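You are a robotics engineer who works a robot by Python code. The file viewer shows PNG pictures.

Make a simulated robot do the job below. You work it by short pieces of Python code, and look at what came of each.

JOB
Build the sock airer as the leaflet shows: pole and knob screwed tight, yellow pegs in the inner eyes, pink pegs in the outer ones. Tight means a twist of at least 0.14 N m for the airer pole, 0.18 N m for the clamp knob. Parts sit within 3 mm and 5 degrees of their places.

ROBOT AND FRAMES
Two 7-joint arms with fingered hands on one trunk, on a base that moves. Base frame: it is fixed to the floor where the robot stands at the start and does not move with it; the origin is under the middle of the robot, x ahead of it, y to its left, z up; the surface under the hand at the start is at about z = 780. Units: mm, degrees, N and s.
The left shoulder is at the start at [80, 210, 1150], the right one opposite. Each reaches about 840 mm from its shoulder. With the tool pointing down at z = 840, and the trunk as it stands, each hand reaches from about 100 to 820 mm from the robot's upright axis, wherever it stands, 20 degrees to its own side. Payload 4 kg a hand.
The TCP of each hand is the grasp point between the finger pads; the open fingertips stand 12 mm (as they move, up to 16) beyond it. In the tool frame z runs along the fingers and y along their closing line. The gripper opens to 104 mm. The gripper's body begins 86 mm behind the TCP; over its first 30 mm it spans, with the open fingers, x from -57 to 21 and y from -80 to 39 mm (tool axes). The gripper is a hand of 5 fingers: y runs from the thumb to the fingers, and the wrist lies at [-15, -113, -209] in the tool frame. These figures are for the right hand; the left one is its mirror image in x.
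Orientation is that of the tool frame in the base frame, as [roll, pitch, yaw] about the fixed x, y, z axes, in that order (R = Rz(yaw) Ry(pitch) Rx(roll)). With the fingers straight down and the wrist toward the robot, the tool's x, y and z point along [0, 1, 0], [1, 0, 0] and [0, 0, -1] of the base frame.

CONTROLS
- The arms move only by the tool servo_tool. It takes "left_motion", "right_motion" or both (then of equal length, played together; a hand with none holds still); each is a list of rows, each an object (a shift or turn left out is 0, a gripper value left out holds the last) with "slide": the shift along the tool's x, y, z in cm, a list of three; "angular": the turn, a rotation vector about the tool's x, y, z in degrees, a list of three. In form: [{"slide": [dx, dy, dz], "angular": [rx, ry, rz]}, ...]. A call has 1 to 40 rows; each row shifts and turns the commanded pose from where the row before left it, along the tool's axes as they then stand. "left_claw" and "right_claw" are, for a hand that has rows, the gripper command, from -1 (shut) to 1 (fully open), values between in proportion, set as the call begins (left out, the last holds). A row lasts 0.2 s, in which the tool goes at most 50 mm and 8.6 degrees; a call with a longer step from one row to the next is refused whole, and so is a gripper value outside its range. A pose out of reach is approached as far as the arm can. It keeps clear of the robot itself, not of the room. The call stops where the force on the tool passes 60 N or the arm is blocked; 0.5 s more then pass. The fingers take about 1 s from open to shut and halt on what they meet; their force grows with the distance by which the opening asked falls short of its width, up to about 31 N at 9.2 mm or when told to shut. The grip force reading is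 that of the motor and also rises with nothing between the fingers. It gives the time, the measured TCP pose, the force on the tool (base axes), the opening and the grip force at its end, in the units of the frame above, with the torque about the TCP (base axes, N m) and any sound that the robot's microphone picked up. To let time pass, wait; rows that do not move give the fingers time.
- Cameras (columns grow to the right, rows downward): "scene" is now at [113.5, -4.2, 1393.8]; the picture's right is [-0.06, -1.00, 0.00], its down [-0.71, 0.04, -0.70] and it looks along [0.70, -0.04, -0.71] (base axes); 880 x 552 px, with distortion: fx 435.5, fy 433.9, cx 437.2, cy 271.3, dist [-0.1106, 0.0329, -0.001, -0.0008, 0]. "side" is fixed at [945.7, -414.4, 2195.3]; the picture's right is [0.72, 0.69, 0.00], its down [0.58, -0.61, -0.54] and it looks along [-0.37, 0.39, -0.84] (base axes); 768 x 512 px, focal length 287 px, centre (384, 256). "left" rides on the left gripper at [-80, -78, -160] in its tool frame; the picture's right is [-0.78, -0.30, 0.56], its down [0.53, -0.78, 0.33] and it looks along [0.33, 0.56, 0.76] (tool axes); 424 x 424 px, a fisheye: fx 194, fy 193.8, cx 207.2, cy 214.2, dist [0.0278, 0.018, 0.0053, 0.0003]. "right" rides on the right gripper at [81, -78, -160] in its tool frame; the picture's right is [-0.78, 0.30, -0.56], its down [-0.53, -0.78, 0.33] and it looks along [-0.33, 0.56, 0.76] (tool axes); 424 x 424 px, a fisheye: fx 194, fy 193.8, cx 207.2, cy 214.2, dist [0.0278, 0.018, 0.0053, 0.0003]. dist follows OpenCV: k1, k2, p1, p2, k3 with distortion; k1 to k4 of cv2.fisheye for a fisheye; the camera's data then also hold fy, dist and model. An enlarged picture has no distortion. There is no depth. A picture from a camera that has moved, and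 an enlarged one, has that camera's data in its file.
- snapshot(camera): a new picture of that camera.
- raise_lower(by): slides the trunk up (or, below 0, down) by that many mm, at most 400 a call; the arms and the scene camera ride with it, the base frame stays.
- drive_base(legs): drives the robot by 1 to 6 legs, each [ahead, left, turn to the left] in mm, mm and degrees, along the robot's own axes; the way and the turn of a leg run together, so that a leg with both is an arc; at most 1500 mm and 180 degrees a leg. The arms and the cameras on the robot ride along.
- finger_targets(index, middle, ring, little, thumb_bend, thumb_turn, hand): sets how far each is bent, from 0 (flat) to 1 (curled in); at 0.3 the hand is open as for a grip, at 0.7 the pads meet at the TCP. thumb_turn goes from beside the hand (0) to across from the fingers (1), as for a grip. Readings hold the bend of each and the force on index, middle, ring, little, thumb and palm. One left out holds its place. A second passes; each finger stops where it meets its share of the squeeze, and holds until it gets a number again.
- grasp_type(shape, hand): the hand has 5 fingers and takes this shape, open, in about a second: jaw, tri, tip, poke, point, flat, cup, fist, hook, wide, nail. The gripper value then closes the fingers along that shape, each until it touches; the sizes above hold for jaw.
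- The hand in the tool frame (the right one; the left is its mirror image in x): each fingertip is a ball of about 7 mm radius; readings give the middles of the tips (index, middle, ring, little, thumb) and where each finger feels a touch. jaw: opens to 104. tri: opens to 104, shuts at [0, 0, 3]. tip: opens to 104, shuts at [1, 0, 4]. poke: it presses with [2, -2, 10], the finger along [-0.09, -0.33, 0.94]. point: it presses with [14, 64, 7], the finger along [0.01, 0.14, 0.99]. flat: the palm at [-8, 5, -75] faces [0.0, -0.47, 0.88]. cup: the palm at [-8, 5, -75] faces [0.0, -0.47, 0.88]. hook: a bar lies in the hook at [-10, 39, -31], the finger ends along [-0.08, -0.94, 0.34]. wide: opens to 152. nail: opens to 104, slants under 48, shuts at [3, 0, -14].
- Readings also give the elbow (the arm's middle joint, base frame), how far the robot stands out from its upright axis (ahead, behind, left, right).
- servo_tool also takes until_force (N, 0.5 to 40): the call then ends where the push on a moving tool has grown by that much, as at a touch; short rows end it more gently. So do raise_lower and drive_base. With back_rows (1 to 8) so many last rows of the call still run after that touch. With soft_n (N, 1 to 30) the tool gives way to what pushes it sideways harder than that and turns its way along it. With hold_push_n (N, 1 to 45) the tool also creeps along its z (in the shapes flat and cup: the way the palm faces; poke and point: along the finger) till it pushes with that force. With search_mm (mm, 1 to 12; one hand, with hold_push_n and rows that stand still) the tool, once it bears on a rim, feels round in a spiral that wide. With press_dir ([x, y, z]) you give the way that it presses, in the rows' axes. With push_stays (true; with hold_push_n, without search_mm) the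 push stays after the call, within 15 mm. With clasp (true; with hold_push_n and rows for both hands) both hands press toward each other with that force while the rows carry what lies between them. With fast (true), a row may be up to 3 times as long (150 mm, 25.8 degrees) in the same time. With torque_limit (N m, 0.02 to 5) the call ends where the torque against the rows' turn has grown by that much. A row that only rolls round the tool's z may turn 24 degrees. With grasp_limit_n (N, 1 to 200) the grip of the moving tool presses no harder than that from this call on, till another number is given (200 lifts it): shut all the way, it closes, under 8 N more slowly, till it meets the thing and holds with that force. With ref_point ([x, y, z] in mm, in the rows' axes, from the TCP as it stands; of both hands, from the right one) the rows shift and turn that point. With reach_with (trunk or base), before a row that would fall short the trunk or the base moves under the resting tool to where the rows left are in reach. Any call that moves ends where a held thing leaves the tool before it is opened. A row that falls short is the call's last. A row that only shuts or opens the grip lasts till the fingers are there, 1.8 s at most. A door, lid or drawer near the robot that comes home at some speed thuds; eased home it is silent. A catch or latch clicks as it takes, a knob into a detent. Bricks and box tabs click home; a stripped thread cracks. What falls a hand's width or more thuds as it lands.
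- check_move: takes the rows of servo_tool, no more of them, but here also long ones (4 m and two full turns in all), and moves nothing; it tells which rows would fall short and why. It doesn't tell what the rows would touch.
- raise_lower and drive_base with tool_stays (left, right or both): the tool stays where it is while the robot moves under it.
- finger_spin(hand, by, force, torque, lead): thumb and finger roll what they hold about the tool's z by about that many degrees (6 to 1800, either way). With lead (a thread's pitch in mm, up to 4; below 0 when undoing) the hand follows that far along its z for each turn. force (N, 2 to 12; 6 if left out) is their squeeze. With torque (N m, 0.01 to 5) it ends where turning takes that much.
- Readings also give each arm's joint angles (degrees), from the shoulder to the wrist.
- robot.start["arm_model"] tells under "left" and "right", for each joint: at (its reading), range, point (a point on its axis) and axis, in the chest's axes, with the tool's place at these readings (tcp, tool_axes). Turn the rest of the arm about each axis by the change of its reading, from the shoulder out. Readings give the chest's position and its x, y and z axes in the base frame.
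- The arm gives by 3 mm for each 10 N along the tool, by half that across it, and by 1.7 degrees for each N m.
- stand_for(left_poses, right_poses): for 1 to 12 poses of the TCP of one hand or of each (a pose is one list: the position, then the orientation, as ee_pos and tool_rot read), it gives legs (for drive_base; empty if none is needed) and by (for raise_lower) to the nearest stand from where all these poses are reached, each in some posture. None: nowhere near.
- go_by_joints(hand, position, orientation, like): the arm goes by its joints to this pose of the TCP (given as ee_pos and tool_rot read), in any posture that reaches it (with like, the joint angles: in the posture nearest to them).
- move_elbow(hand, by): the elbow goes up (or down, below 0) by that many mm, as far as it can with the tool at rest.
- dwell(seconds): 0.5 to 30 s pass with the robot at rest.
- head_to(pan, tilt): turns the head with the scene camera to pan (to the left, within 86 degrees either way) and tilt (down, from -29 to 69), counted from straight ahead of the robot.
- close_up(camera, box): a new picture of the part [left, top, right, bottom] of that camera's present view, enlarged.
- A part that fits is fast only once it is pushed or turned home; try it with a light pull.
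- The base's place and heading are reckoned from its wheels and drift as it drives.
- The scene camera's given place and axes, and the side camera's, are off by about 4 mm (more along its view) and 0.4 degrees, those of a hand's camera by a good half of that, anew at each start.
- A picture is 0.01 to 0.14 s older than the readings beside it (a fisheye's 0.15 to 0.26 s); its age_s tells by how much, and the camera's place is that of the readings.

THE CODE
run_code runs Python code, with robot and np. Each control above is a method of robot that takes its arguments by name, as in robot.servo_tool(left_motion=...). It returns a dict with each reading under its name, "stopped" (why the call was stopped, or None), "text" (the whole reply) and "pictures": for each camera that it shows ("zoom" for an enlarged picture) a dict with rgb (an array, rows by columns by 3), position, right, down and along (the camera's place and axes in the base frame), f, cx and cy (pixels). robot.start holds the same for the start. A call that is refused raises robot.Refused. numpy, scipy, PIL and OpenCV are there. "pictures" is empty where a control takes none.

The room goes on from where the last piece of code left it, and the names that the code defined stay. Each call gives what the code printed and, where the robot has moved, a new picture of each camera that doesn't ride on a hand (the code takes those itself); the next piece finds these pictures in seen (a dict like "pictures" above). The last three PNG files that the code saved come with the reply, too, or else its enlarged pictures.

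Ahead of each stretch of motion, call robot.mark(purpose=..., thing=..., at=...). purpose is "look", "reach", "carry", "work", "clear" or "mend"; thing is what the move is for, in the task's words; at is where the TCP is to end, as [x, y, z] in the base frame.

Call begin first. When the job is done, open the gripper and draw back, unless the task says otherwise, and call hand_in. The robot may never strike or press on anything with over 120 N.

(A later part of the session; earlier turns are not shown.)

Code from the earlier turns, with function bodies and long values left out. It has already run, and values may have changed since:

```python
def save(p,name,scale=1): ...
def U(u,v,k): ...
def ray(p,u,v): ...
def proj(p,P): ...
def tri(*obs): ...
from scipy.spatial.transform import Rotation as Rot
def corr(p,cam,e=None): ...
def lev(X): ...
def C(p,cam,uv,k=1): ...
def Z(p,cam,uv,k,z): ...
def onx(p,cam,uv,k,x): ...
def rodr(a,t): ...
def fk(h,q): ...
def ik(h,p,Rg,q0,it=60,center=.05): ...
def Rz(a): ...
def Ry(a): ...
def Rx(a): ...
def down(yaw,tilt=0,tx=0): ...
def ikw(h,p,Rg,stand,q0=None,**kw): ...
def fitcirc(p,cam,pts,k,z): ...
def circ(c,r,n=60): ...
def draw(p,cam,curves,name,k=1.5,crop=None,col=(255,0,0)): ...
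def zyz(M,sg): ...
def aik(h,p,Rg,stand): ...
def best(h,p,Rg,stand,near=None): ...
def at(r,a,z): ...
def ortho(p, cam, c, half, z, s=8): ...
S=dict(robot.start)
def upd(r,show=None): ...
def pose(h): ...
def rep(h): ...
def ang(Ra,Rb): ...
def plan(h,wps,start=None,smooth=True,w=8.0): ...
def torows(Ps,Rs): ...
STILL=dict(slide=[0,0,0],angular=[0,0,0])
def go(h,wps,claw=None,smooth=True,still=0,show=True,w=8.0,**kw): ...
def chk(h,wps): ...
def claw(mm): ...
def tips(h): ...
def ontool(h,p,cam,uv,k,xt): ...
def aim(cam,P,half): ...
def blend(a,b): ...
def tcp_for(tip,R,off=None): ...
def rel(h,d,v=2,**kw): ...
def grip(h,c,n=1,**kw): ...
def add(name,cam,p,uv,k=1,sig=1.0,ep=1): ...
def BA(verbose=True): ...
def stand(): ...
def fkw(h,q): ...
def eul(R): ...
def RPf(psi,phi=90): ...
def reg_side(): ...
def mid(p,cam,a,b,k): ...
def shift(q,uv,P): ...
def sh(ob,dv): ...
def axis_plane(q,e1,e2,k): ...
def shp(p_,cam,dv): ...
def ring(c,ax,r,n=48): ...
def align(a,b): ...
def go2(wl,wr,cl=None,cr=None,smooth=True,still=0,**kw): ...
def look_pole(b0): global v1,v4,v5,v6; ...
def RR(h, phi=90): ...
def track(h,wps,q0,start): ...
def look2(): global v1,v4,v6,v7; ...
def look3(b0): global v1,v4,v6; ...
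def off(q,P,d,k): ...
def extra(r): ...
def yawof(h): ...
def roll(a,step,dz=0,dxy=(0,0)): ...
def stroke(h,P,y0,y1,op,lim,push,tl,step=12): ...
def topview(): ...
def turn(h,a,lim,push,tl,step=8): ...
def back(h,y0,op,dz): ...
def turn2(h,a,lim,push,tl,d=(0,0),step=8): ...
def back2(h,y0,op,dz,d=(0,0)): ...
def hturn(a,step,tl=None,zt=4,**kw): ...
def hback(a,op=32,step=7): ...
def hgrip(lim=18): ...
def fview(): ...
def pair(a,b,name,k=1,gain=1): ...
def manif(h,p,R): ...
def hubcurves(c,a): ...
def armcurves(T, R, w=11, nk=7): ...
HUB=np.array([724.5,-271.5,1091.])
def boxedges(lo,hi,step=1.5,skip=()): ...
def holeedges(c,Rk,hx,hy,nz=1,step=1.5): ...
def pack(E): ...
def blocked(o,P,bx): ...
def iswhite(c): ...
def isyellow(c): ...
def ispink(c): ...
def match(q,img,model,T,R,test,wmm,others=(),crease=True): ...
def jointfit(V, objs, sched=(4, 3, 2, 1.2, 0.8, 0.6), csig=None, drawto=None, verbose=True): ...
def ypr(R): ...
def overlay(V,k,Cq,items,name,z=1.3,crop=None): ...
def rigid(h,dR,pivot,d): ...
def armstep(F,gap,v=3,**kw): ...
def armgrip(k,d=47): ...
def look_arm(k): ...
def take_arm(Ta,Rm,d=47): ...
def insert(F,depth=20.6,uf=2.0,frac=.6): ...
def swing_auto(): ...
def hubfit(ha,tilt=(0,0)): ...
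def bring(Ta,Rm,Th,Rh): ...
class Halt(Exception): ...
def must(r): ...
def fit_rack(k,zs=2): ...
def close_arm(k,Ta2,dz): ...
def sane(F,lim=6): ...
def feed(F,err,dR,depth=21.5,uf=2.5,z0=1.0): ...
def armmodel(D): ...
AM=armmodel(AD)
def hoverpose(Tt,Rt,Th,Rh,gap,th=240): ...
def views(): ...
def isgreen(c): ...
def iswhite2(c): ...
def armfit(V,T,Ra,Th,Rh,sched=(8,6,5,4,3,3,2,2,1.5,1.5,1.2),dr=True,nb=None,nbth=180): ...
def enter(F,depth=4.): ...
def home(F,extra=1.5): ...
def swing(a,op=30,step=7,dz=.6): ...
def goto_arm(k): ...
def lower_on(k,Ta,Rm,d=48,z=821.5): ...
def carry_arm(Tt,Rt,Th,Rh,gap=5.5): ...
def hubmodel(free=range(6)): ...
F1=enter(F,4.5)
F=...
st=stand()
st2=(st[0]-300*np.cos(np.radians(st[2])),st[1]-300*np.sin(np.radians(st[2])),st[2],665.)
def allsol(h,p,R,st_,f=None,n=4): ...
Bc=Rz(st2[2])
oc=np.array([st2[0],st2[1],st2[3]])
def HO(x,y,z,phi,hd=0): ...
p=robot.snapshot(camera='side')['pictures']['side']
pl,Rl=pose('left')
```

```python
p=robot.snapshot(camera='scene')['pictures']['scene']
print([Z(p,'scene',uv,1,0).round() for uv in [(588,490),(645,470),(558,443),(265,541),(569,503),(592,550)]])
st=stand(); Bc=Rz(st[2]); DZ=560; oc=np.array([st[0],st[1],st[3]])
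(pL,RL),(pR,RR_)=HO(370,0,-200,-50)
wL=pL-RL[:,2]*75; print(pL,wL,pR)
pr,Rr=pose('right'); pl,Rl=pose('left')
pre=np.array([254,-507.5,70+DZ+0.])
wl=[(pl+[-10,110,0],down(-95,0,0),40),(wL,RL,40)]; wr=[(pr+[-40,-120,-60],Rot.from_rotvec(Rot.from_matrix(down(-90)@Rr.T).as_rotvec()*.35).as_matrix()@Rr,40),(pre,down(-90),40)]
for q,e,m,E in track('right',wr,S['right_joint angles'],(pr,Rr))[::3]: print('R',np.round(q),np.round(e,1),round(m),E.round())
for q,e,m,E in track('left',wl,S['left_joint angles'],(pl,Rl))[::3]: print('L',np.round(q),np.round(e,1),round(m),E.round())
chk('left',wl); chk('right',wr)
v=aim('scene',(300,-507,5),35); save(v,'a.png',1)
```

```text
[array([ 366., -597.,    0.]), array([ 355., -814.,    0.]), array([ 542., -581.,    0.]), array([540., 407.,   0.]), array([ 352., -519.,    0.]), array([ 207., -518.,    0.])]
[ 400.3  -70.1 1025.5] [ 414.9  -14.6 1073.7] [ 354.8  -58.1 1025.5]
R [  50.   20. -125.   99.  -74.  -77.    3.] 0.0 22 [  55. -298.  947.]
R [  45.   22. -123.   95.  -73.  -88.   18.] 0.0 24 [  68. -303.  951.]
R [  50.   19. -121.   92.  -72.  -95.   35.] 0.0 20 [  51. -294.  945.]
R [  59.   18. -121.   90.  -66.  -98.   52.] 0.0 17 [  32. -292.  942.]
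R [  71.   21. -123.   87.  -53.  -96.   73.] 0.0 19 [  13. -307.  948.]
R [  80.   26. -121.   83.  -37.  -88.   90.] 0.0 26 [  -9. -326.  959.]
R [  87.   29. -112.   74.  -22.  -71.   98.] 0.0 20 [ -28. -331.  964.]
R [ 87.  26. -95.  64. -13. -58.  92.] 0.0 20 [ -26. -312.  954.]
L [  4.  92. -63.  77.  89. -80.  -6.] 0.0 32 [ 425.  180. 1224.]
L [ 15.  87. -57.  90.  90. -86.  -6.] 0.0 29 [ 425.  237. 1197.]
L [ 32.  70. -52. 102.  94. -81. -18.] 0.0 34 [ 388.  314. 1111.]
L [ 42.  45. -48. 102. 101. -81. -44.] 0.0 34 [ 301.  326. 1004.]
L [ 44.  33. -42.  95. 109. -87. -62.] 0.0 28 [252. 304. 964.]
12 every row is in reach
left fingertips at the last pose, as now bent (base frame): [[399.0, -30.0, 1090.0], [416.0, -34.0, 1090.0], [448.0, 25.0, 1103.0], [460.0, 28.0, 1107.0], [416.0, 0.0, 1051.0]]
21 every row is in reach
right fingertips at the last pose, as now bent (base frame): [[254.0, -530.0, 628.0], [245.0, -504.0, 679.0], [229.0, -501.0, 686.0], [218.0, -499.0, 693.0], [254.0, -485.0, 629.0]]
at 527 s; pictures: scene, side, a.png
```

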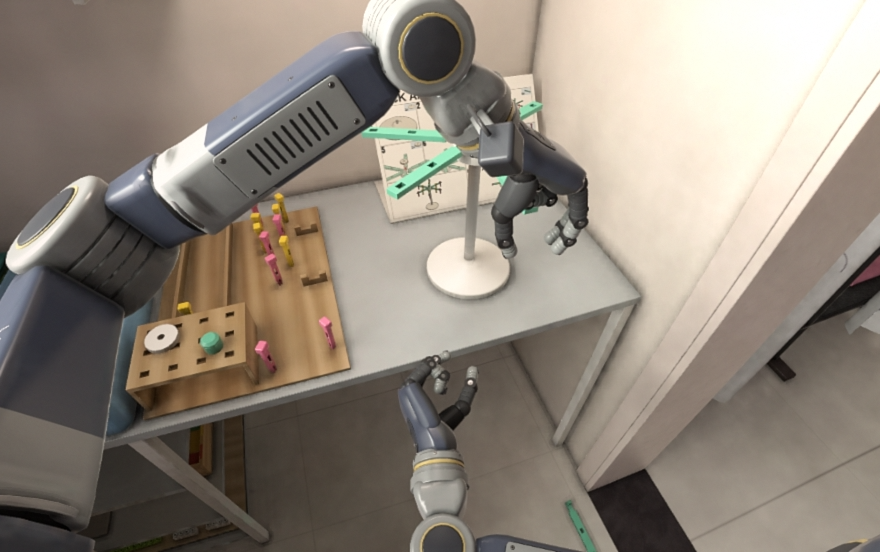

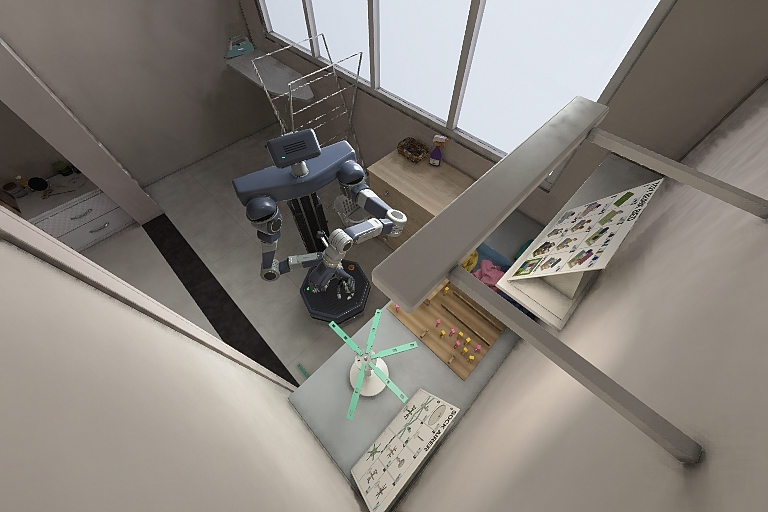

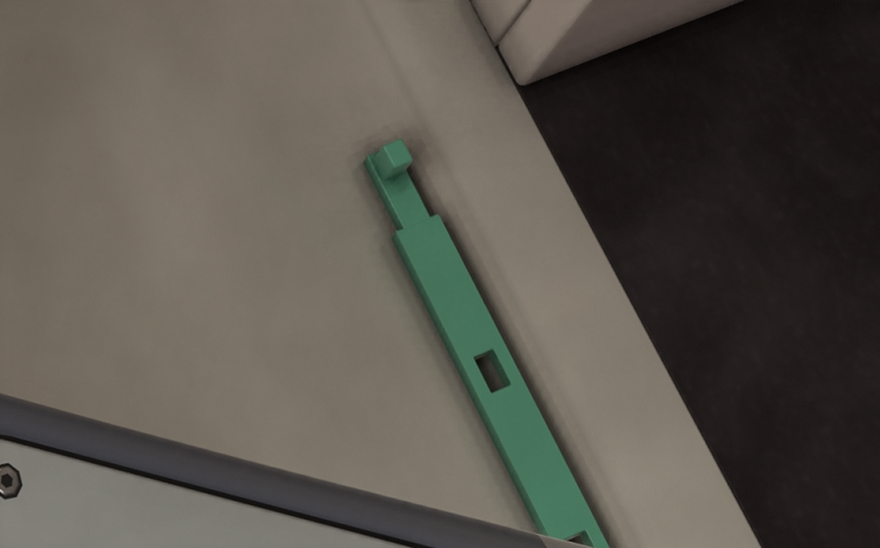

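```python
(pL,RL),(pR,RR_)=HO(360,0,-200,-50,14.8)
wL=pL-RL[:,2]*75; print(wL,wL+RL@[15,-113,-209],pR)
r=upd(robot.grasp_type(shape='tri',hand='right'))
pre=np.array([254,-512,75+DZ+0.])
wl=[(pl+[-10,110,0],down(-92,0,0),40),(wL,RL,40)]; wr=[(pr+[-40,-120,-60],Rot.from_rotvec(Rot.from_matrix(down(-90)@Rr.T).as_rotvec()*.35).as_matrix()@Rr,40),(pre,down(-90),40)]
go2(wl,wr,cl=claw(44),cr=claw(40)); must(S)
print(S['left_elbow'],S['right_elbow'],S['stands out'],S['trunk travel left (down, up)'])
```

```text
[ 392.2    1.9 1073.7] [ 407.2  234.6 1121.5] [ 345.2  -55.6 1025.5]
left p [392.3, 1.5, 1074.5] r [129.9, 0.1, 0.0] F [-0.2, -0.9, 0.8] T [0.0, 0.01, 0.03] open 42.8 g 0.1 q [70.8, 25.7, -64.1, 112.2, 103.6, -74.2, -56.4] cz 1225.8
right p [254.8, -511.9, 635.2] r [179.9, -0.1, -0.1] F [-1.0, 0.5, -1.0] T [0.04, 0.01, 0.01] open 38.1 g 0.0 q [86.6, 23.4, -90.1, 63.9, -15.5, -57.8, 88.0] cz 1225.8
[176.6, 329.7, 950.8] [-24.8, -298.8, 948.8] [444.0, 270.0, 392.0, 530.0] [-599.0, 241.0]
at 533 s; pictures: scene, side
```

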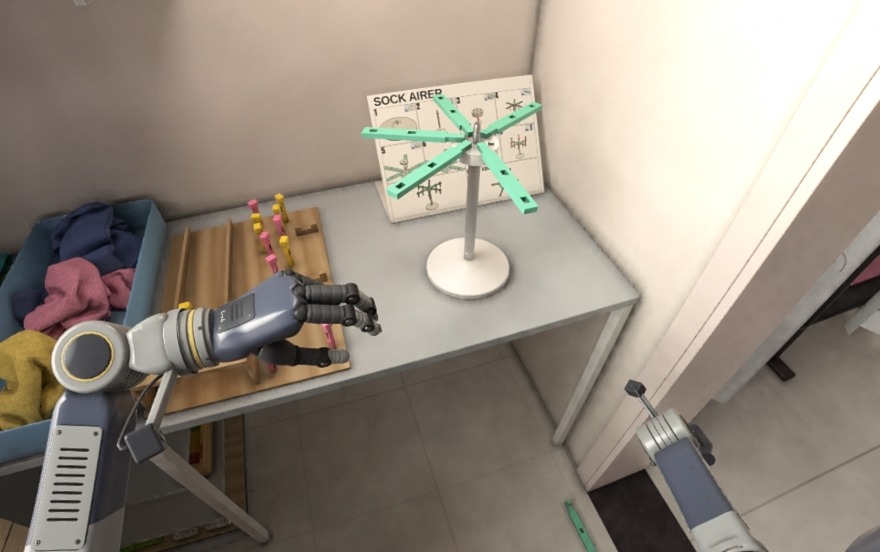

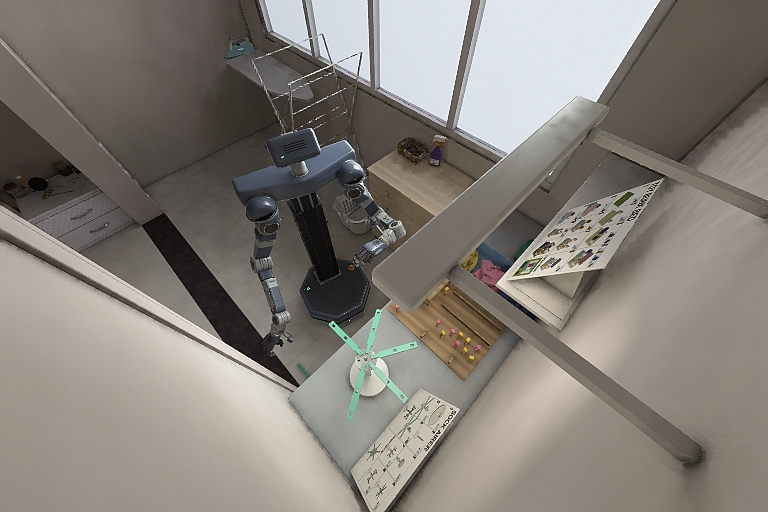

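```python
must(upd(robot.raise_lower(by=-400))); must(upd(robot.raise_lower(by=-160))); rep('both')
pr,Rr=pose('right')
V=dict(R=aim('right',(270,-512,5),95))
T0=np.array([347,-514,0.]); R0=Rz(0)@Rx(180)
O,Cq,cov=jointfit(V,dict(arm=dict(model=AM,T=T0,R=R0,test=isgreen,sig=[8,8,2,.1,.1,3])),sched=(12,10,8,6,4,3,2,1.5,1.5),csig=dict(R=.01))
print(O['arm'][0].round(1),ypr(O['arm'][1])); overlay(V,'R',Cq,[(AM,*O['arm'])],'a.png',2); print(S['right_fingertips'])
```

```text
left p [391.2, 1.8, 514.2] r [129.9, 0.1, -0.1] F [0.2, 0.0, 0.6] T [0.04, -0.01, -0.02] open 42.8 g 0.0 q [71.0, 25.8, -64.6, 112.4, 103.7, -74.0, -56.4] cz 666.0
right p [254.5, -511.7, 77.1] r [179.9, -0.1, 0.0] F [0.2, -0.2, 1.0] T [0.0, -0.03, -0.02] open 38.1 g 0.0 q [86.8, 22.8, -89.4, 64.1, -16.0, -57.8, 87.3] cz 666.0
fit [('arm', 'R', 124, 0.1)]
cam {'R': array([-0., -0., -0.])}
[ 352.1 -506.8    0.5] [180.    0.    0.7]
[[9.2, 27.2, 3.6], [-8.8, 26.5, 4.0], [-25.0, -7.1, -55.5], [-36.6, -7.9, -61.3], [0.6, -27.7, 3.3]]
at 541 s; pictures: scene, side, a.png
```

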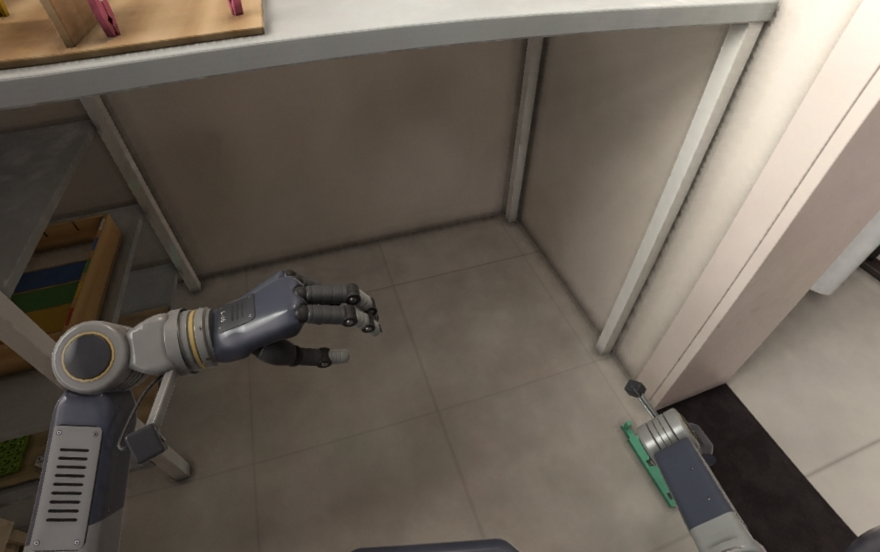

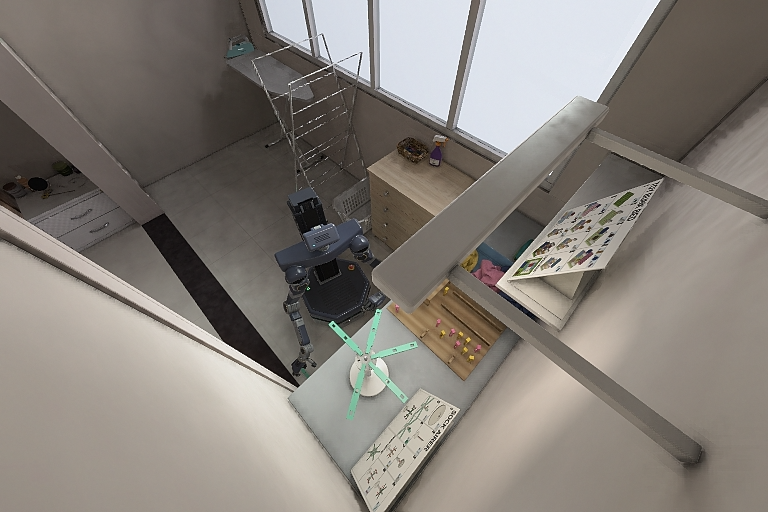

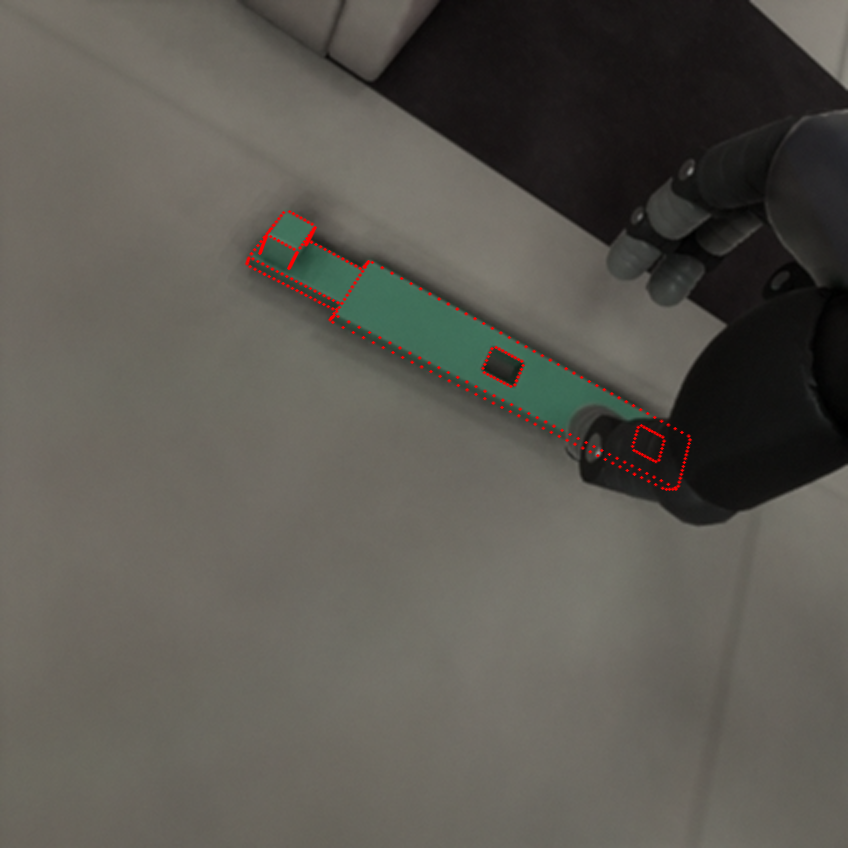

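```python
Ta,Rm=O['arm']; g=Ta+Rm@[-96,0,0]; Rg=down(-89.3,0,-2.4)
robot.mark(purpose='mend',thing='fallen green arm',at=[float(g[0]),float(g[1]),10.5])
must(go('right',[((g[0],g[1]-1,20),Rg,15)],claw=claw(36),show=False))
r=go('right',[(pose('right')[0]-[0,0,16],None,1.6)],claw=claw(36),smooth=False,until_force=3.5); print(S['right_finger forces'],S['right_fingertips'])
r=upd(robot.servo_tool(right_motion=[STILL]*5,right_claw=-1,grasp_limit_n=16,hold_push_n=5)); rep('right'); print(S['right_finger forces'],S['right_fingertips'],S.get('right_touch'),S['right_mean force'])
pr,Rr=pose('right'); save(aim('right',pr,45),'a.png',1.8)
```

```text
STOPPED: stopped in row 5 (right hand): the force on the tool changed by as much as was asked; the commanded pose now lies on the row's line, as far along as the tool got
right p [256.5, -509.4, 14.0] r [177.8, 0.2, 0.8] F [0.7, 0.9, 0.2] T [0.02, -0.01, -0.02] open 36.6 g 0.0 q [70.6, 23.4, -83.6, 45.2, -21.5, -48.1, 101.8] cz 666.0
[0.0, 0.0, 0.1, 0.1, 0.0, 0.1] [[8.9, 24.6, 3.2], [-9.4, 26.1, 4.6], [-25.0, -7.1, -55.5], [-35.7, -8.0, -62.1], [-0.2, -26.5, 3.3]]
right p [258.4, -509.2, 13.8] r [177.9, -0.1, 0.8] F [0.7, 1.1, 4.5] T [0.07, -0.02, 0.03] open 14.4 g 16.0 q [70.3, 23.4, -83.4, 45.1, -21.6, -48.0, 102.0] cz 666.0
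[8.4, 6.8, 0.0, 0.0, 17.9, 0.0] [[8.8, 11.1, 3.5], [-9.6, 11.8, 3.4], [-25.0, -6.8, -64.4], [-36.9, -6.3, -69.5], [-0.7, -20.2, 2.9]] [[8.7, 6.6, 3.2], [-8.6, 8.5, 3.8], None, None, [0.1, -16.5, 4.3]] [0.3, 1.16, 4.36]
at 547 s; pictures: scene, side, a.png
```

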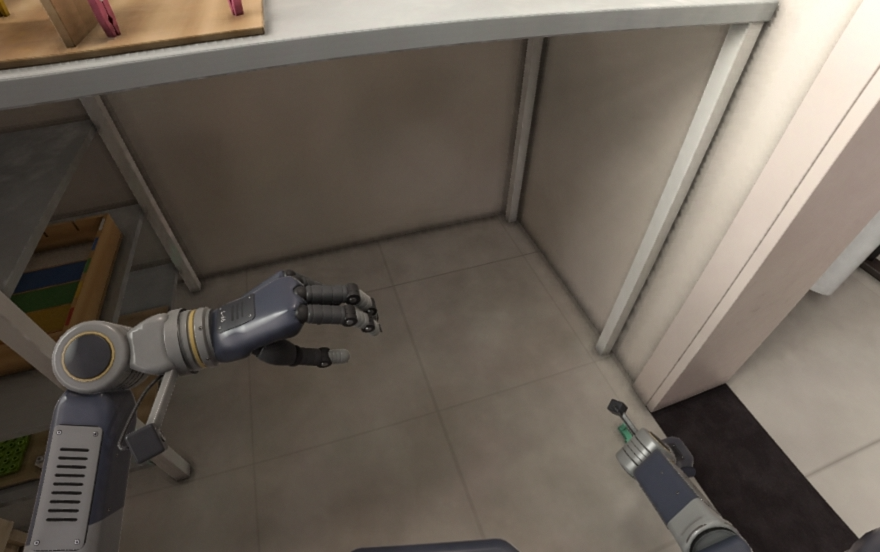

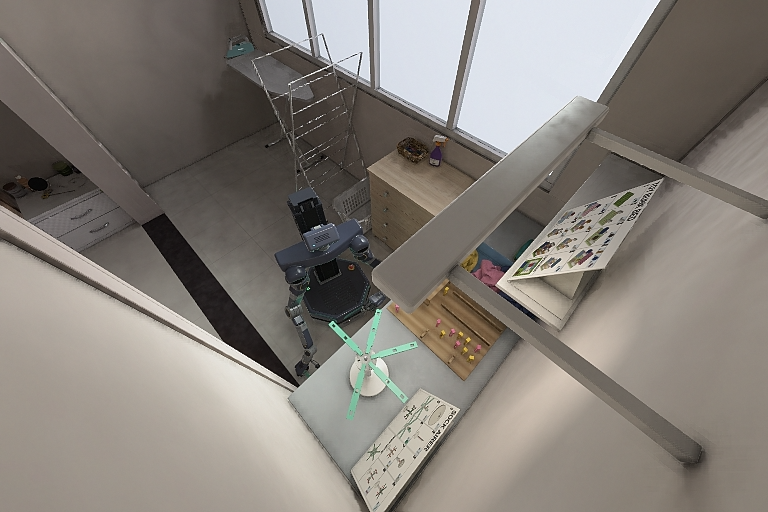

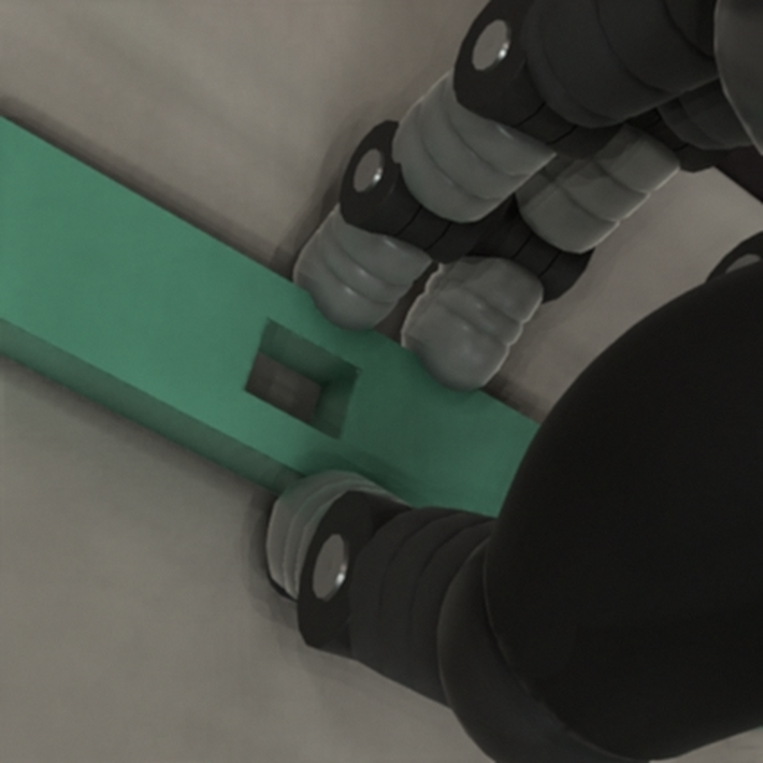

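```python
V=dict(R=aim('right',pr+[45,0,-5],90))
O,Cq,cov=jointfit(V,dict(arm=dict(model=AM,T=Ta,R=Rm,test=isgreen,sig=[8,8,2,.1,.1,3])),sched=(8,6,4,3,2,1.5,1.5),csig=dict(R=.01)); Ta,Rm=O['arm']; print(Ta.round(1),ypr(Rm))
st=stand()
for cz in (666,630):
    print(cz,allsol('right',(Ta[0],Ta[1],24.5),down(0),(*st[:3],cz)))
Bc=Rz(st[2]); oc=np.array([st[0],st[1],666.])
for phi in (-50,-70):
    (pL,RL),(pR,RR_)=HO(360,0,-200,phi,14.8)
    Tn=pR+RR_@[95,0,0]; Rn=RR_@np.array([[0,1,0],[-1,0,0],[0,0,1.]]); pn=Tn+RR_@[0,0,-23]
    print(phi,pn.round(),(pn+Rn@[-15,-113,-209]).round(),(pn+Rn@[81,-78,-160]).round(),allsol('right',pn,Rn,(*st[:3],666),f=lambda Q:Q[:,2]<100))
print(np.round(Rx(130)@down(0),2),np.round(Rn,2))
```

```text
fit [('arm', 'R', 141, 0.14)]
cam {'R': array([ 0., -0., -0.])}
[ 351.4 -499.5    0.9] [180.   -0.    2.9]
666 [(array([  54.,   45., -112.,   19.,  156.,  -26.,  -97.]), 8, array([  77., -398.,  460.])), (array([ 55.,  41., -85.,  19., 122., -29., -90.]), 17, array([  64., -377.,  437.])), (array([ 53.,  37., -56.,  19.,  92., -34., -87.]), 17, array([  65., -350.,  417.])), (array([ 47.,  34., -23.,  19.,  66., -38., -89.]), 17, array([  82., -323.,  405.])), (array([ 38.,  33.,  12.,  19.,  41., -42., -93.]), 17, array([ 108., -302.,  403.]))]
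630 [(array([  62.,   53., -123.,   36.,  153.,  -20.,  -87.]), 11, array([  54., -430.,  456.])), (array([ 66.,  45., -98.,  36., 113., -26., -72.]), 34, array([  29., -401.,  418.])), (array([ 65.,  36., -71.,  36.,  84., -35., -70.]), 34, array([  28., -360.,  383.])), (array([ 56.,  30., -36.,  36.,  60., -43., -74.]), 34, array([  49., -317.,  360.])), (array([ 39.,  27.,   6.,  36.,  39., -49., -81.]), 34, array([  89., -282.,  353.]))]
-50 [438. -74. 451.] [ 324. -224.  305.] [ 359. -248.  410.] [(array([  24.,   64., -142.,   68., -101.,  -86.,  -65.]), 5, array([ 224., -370.,  548.])), (array([  38.,   51., -123.,   68., -129.,  -70.,  -58.]), 24, array([ 147., -389.,  484.])), (array([ 47.,  15., -72.,  68., 156., -61., -19.]), 8, array([  33., -257.,  373.])), (array([-47.,   9.,  47.,  68., 123., -73.,  -4.]), 41, array([  38., -156.,  366.])), (array([-67.,  26.,  93.,  68.,  96., -90.,   2.]), 25, array([ 83., -69., 396.]))]
-70 [438. -78. 458.] [ 324. -269.  373.] [ 359. -256.  480.] [(array([  34.,   76., -141.,   81., -109.,  -68.,  -73.]), 6, array([ 202., -416.,  605.])), (array([  50.,   58., -120.,   81., -145.,  -49.,  -57.]), 19, array([ 111., -429.,  513.])), (array([ 56.,  16., -70.,  81., 127., -56.,  -4.]), 37, array([  23., -263.,  374.])), (array([-51.,  13.,  63.,  81.,  95., -78.,   5.]), 37, array([  54., -137.,  370.])), (array([ -60.,   36.,   99.,   81.,   68., -101.,    2.]), 14, array([129., -46., 423.]))]
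[[ 0.   1.   0. ]
 [-0.6  0.   0.8]
 [ 0.8  0.   0.6]] [[-0.   1.   0. ]
 [-0.3 -0.   0.9]
 [ 0.9  0.   0.3]]
at 547 s; pictures: 975_zoom.png
```

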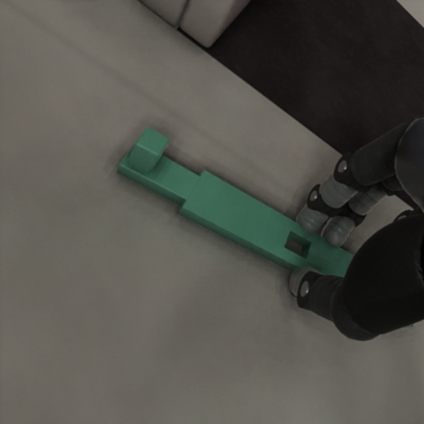

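```python
robot.mark(purpose='mend',thing='fallen green arm',at=[float(Ta[0]),float(Ta[1]),24.5])
pr,Rr=pose('right')
must(go('right',[(pr+[0,0,1],None,.6),(pr+[0,0,12],None,8),(pr+[25,0,55],down(-70),25)],claw=claw(40),smooth=False,show=False))
r=upd(robot.grasp_type(shape='tip',hand='right'))
must(go('right',[((Ta[0],Ta[1],52),down(2.9),20)],claw=claw(26),still=1))
pr,Rr=pose('right'); V=dict(R=aim('right',pr+[-45,0,-45],85))
O,Cq,cov=jointfit(V,dict(arm=dict(model=AM,T=Ta,R=Rm,test=isgreen,sig=[8,8,2,.1,.1,3])),sched=(8,6,4,3,2,1.5,1.5),csig=dict(R=.01)); Ta,Rm=O['arm']; print(Ta.round(1),ypr(Rm),S['right_fingertips'])
overlay(V,'R',Cq,[(AM,*O['arm'])],'a.png',2)
```

```text
right p [351.6, -500.7, 51.1] r [-179.8, 0.2, 92.4] F [-0.1, 0.7, -0.1] T [-0.04, -0.03, -0.04] open 26.1 g 0.0 q [53.0, 57.0, -147.8, 30.3, 26.4, 23.8, 66.2] cz 666.2
fit [('arm', 'R', 189, 0.17)]
cam {'R': array([-0.,  0.,  0.])}
[ 352.4 -504.4    0.8] [-180.    -0.     2.3] [[-0.7, 20.4, 3.5], [-8.8, -4.3, -47.1], [-25.2, -7.2, -55.9], [-35.1, -8.1, -62.6], [-0.6, -21.4, 3.4]]
at 554 s; pictures: scene, side, a.png
```

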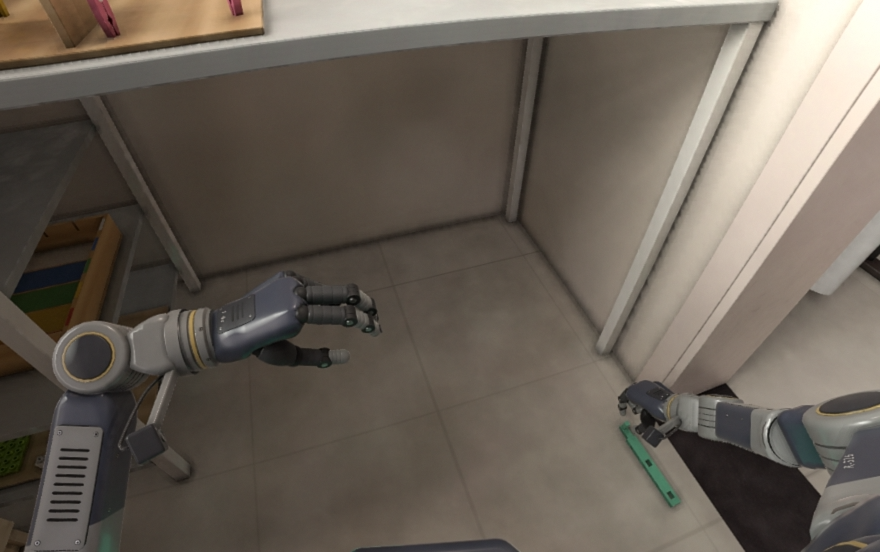

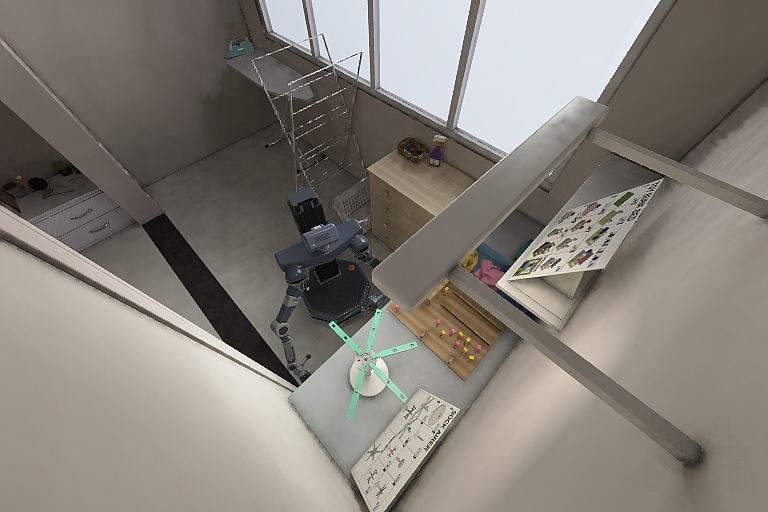

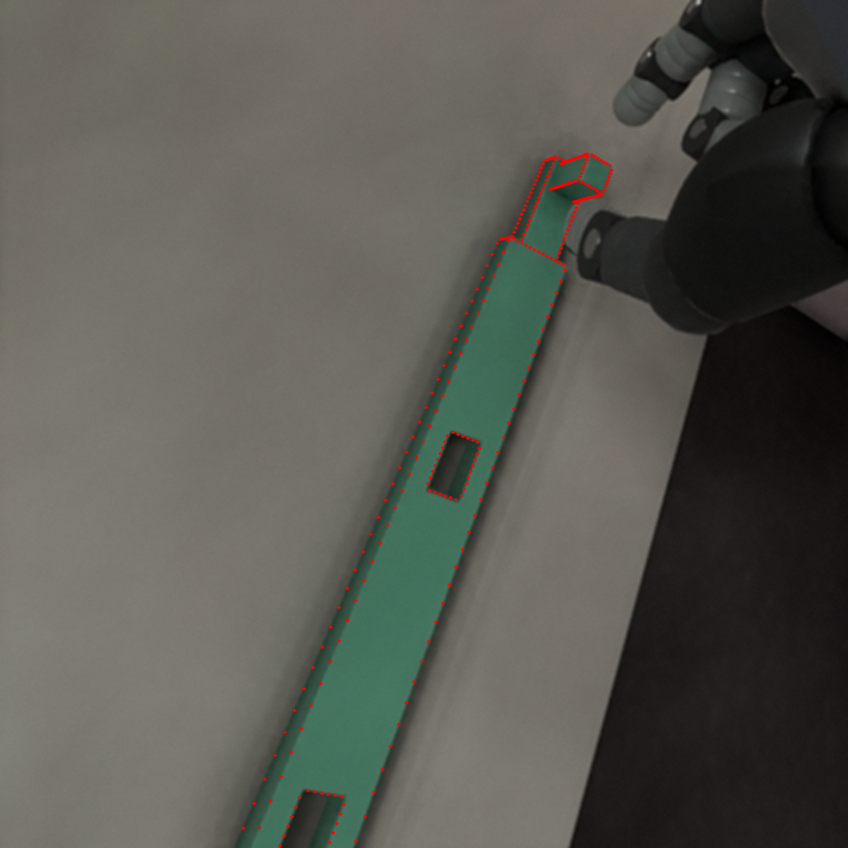

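```python
w=[((352.4,-503.2,25.5),down(2.3),7)]; chk('right',w)
must(go('right',w,claw=claw(26),still=1))
pr,Rr=pose('right')
V=dict(R=aim('right',pr+[-20,0,-10],50),S=aim('scene',pr+[-20,0,0],24))
O,Cq,cov=jointfit(V,dict(arm=dict(model=AM,T=Ta,R=Rm,test=isgreen,sig=[8,8,1,.1,.1,3])),sched=(8,6,4,3,2,1.5,1.5),csig=dict(R=.01,S=5)); Ta,Rm=O['arm']; print(Ta.round(1),ypr(Rm),'tenon mid in tool',(Rr.T@(Ta+[0,0,19]-pr)).round(1),S['right_fingertips'])
draw(V['R'],'right',[t for t in tips('right')[[0,4]]]+[ring(t,corr(V['R'],'right')['along'],7) for t in tips('right')[[0,4]]]+armcurves(Ta,Rm)[:1],'a.png',2); save(V['S'],'b.png',1.2)
```

```text
6 every row is in reach
right fingertips at the last pose, as now bent (base frame): [[372.0, -501.0, 23.0], [349.0, -512.0, 74.0], [347.0, -528.0, 83.0], [346.0, -539.0, 89.0], [332.0, -503.0, 24.0]]
right p [351.2, -502.5, 28.4] r [-179.8, 0.1, 92.4] F [0.0, 0.3, 0.1] T [0.02, 0.0, 0.0] open 26.1 g 0.0 q [50.0, 48.8, -136.9, 16.3, 11.5, 29.2, 72.2] cz 666.1
fit [('arm', 'R', 149, 0.18), ('arm', 'S', 128, 0.17)]
cam {'R': array([-0., -0.,  0.]), 'S': array([ 1.1,  2.1, -0.5])}
[ 352.8 -505.8    0.3] [-180.     0.     2.4] tenon mid in tool [-3.4  1.5  9.1] [[-0.7, 20.4, 3.5], [-8.8, -4.3, -47.1], [-25.2, -7.2, -55.9], [-35.1, -8.1, -62.6], [-0.6, -21.4, 3.4]]
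at 555 s; pictures: scene, side, a.png, b.png
```

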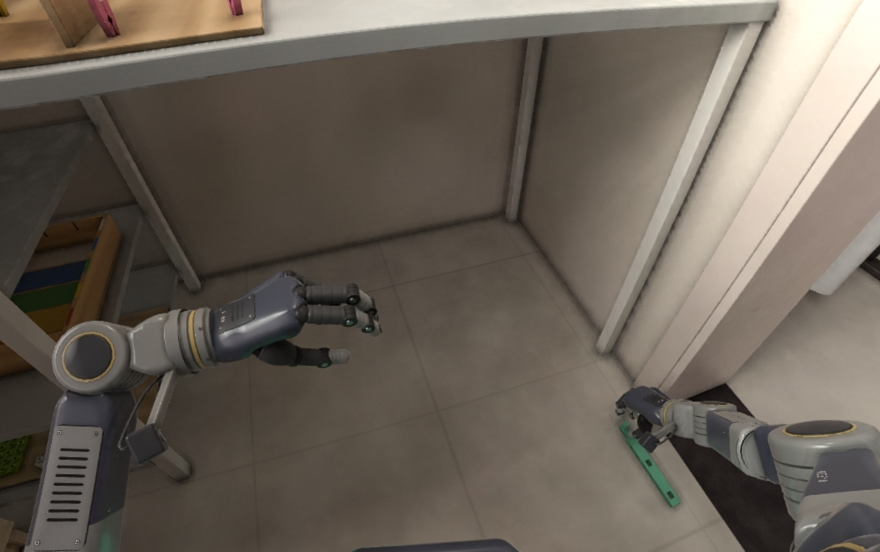

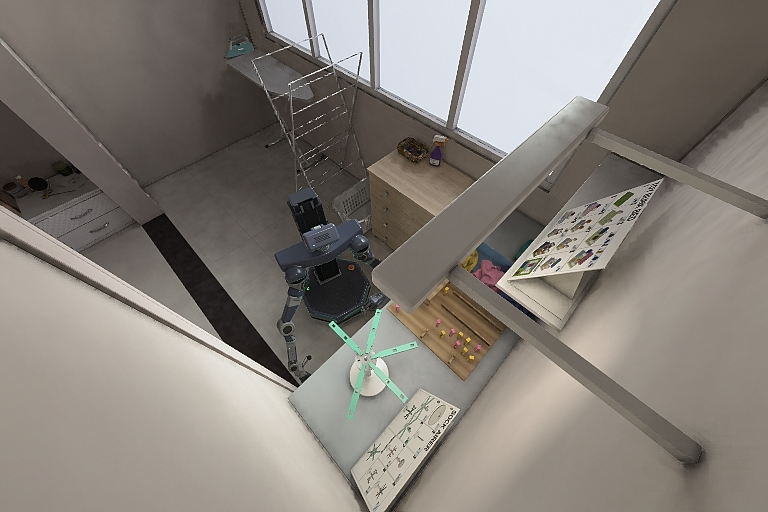

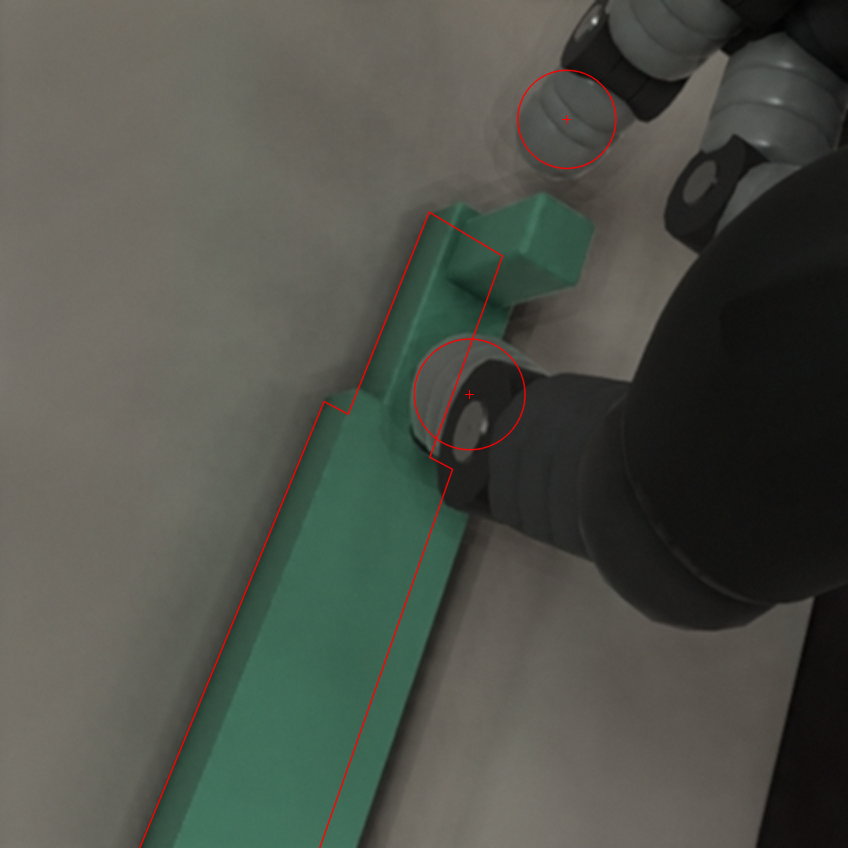

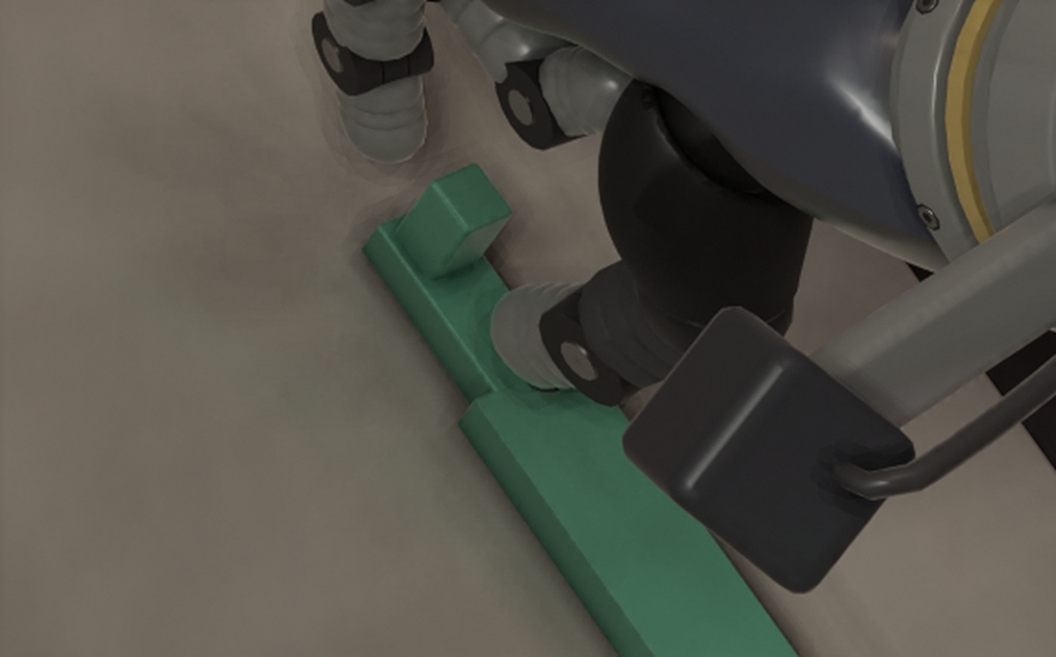

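```python
must(go('right',[(pr+Rr@[-2.6,.6,4.2],None,2.5)],claw=claw(24),still=1))
pr,Rr=pose('right'); V=dict(R=aim('right',pr+[-20,0,-10],50))
O,Cq,cov=jointfit(V,dict(arm=dict(model=AM,T=Ta,R=Rm,test=isgreen,sig=[8,8,1,.1,.1,3])),sched=(6,4,3,2,1.5,1.5),csig=dict(R=.01),verbose=False); Ta,Rm=O['arm']; tm=Rr.T@(Ta+[0,0,19]-pr); print(Ta.round(1),'tenon mid in tool',tm.round(1))
if abs(tm[0])<1.8 and 2<tm[2]<7.5:
    r=upd(robot.servo_tool(right_motion=[STILL]*2,right_claw=-1,grasp_limit_n=18)); rep('right'); print(S.get('right_touch'),S['right_finger forces'])
save(aim('right',pr,35),'a.png',1.6); save(aim('scene',pr+[-20,0,0],20),'b.png',1)
```

```text
right p [353.3, -506.0, 24.1] r [-179.8, 0.2, 92.4] F [0.9, -0.5, 1.3] T [-0.01, 0.01, 0.01] open 24.0 g 0.0 q [47.8, 46.3, -130.6, 10.6, 5.1, 31.9, 73.9] cz 667.9
[ 351.7 -505.7    0.4] tenon mid in tool [ 0.4 -1.6  4.7]
right p [353.3, -505.8, 23.9] r [-179.9, 0.2, 92.4] F [-0.1, -0.3, -0.2] T [-0.03, -0.02, -0.01] open 5.2 g 18.2 q [47.8, 46.3, -130.5, 10.6, 5.2, 31.9, 73.8] cz 667.9
[[0.5, 3.4, 4.2], None, None, None, [1.4, -6.1, 2.7]] [16.2, 0.1, 0.0, 0.0, 17.0, 0.1]
at 559 s; pictures: scene, side, a.png, b.png
```

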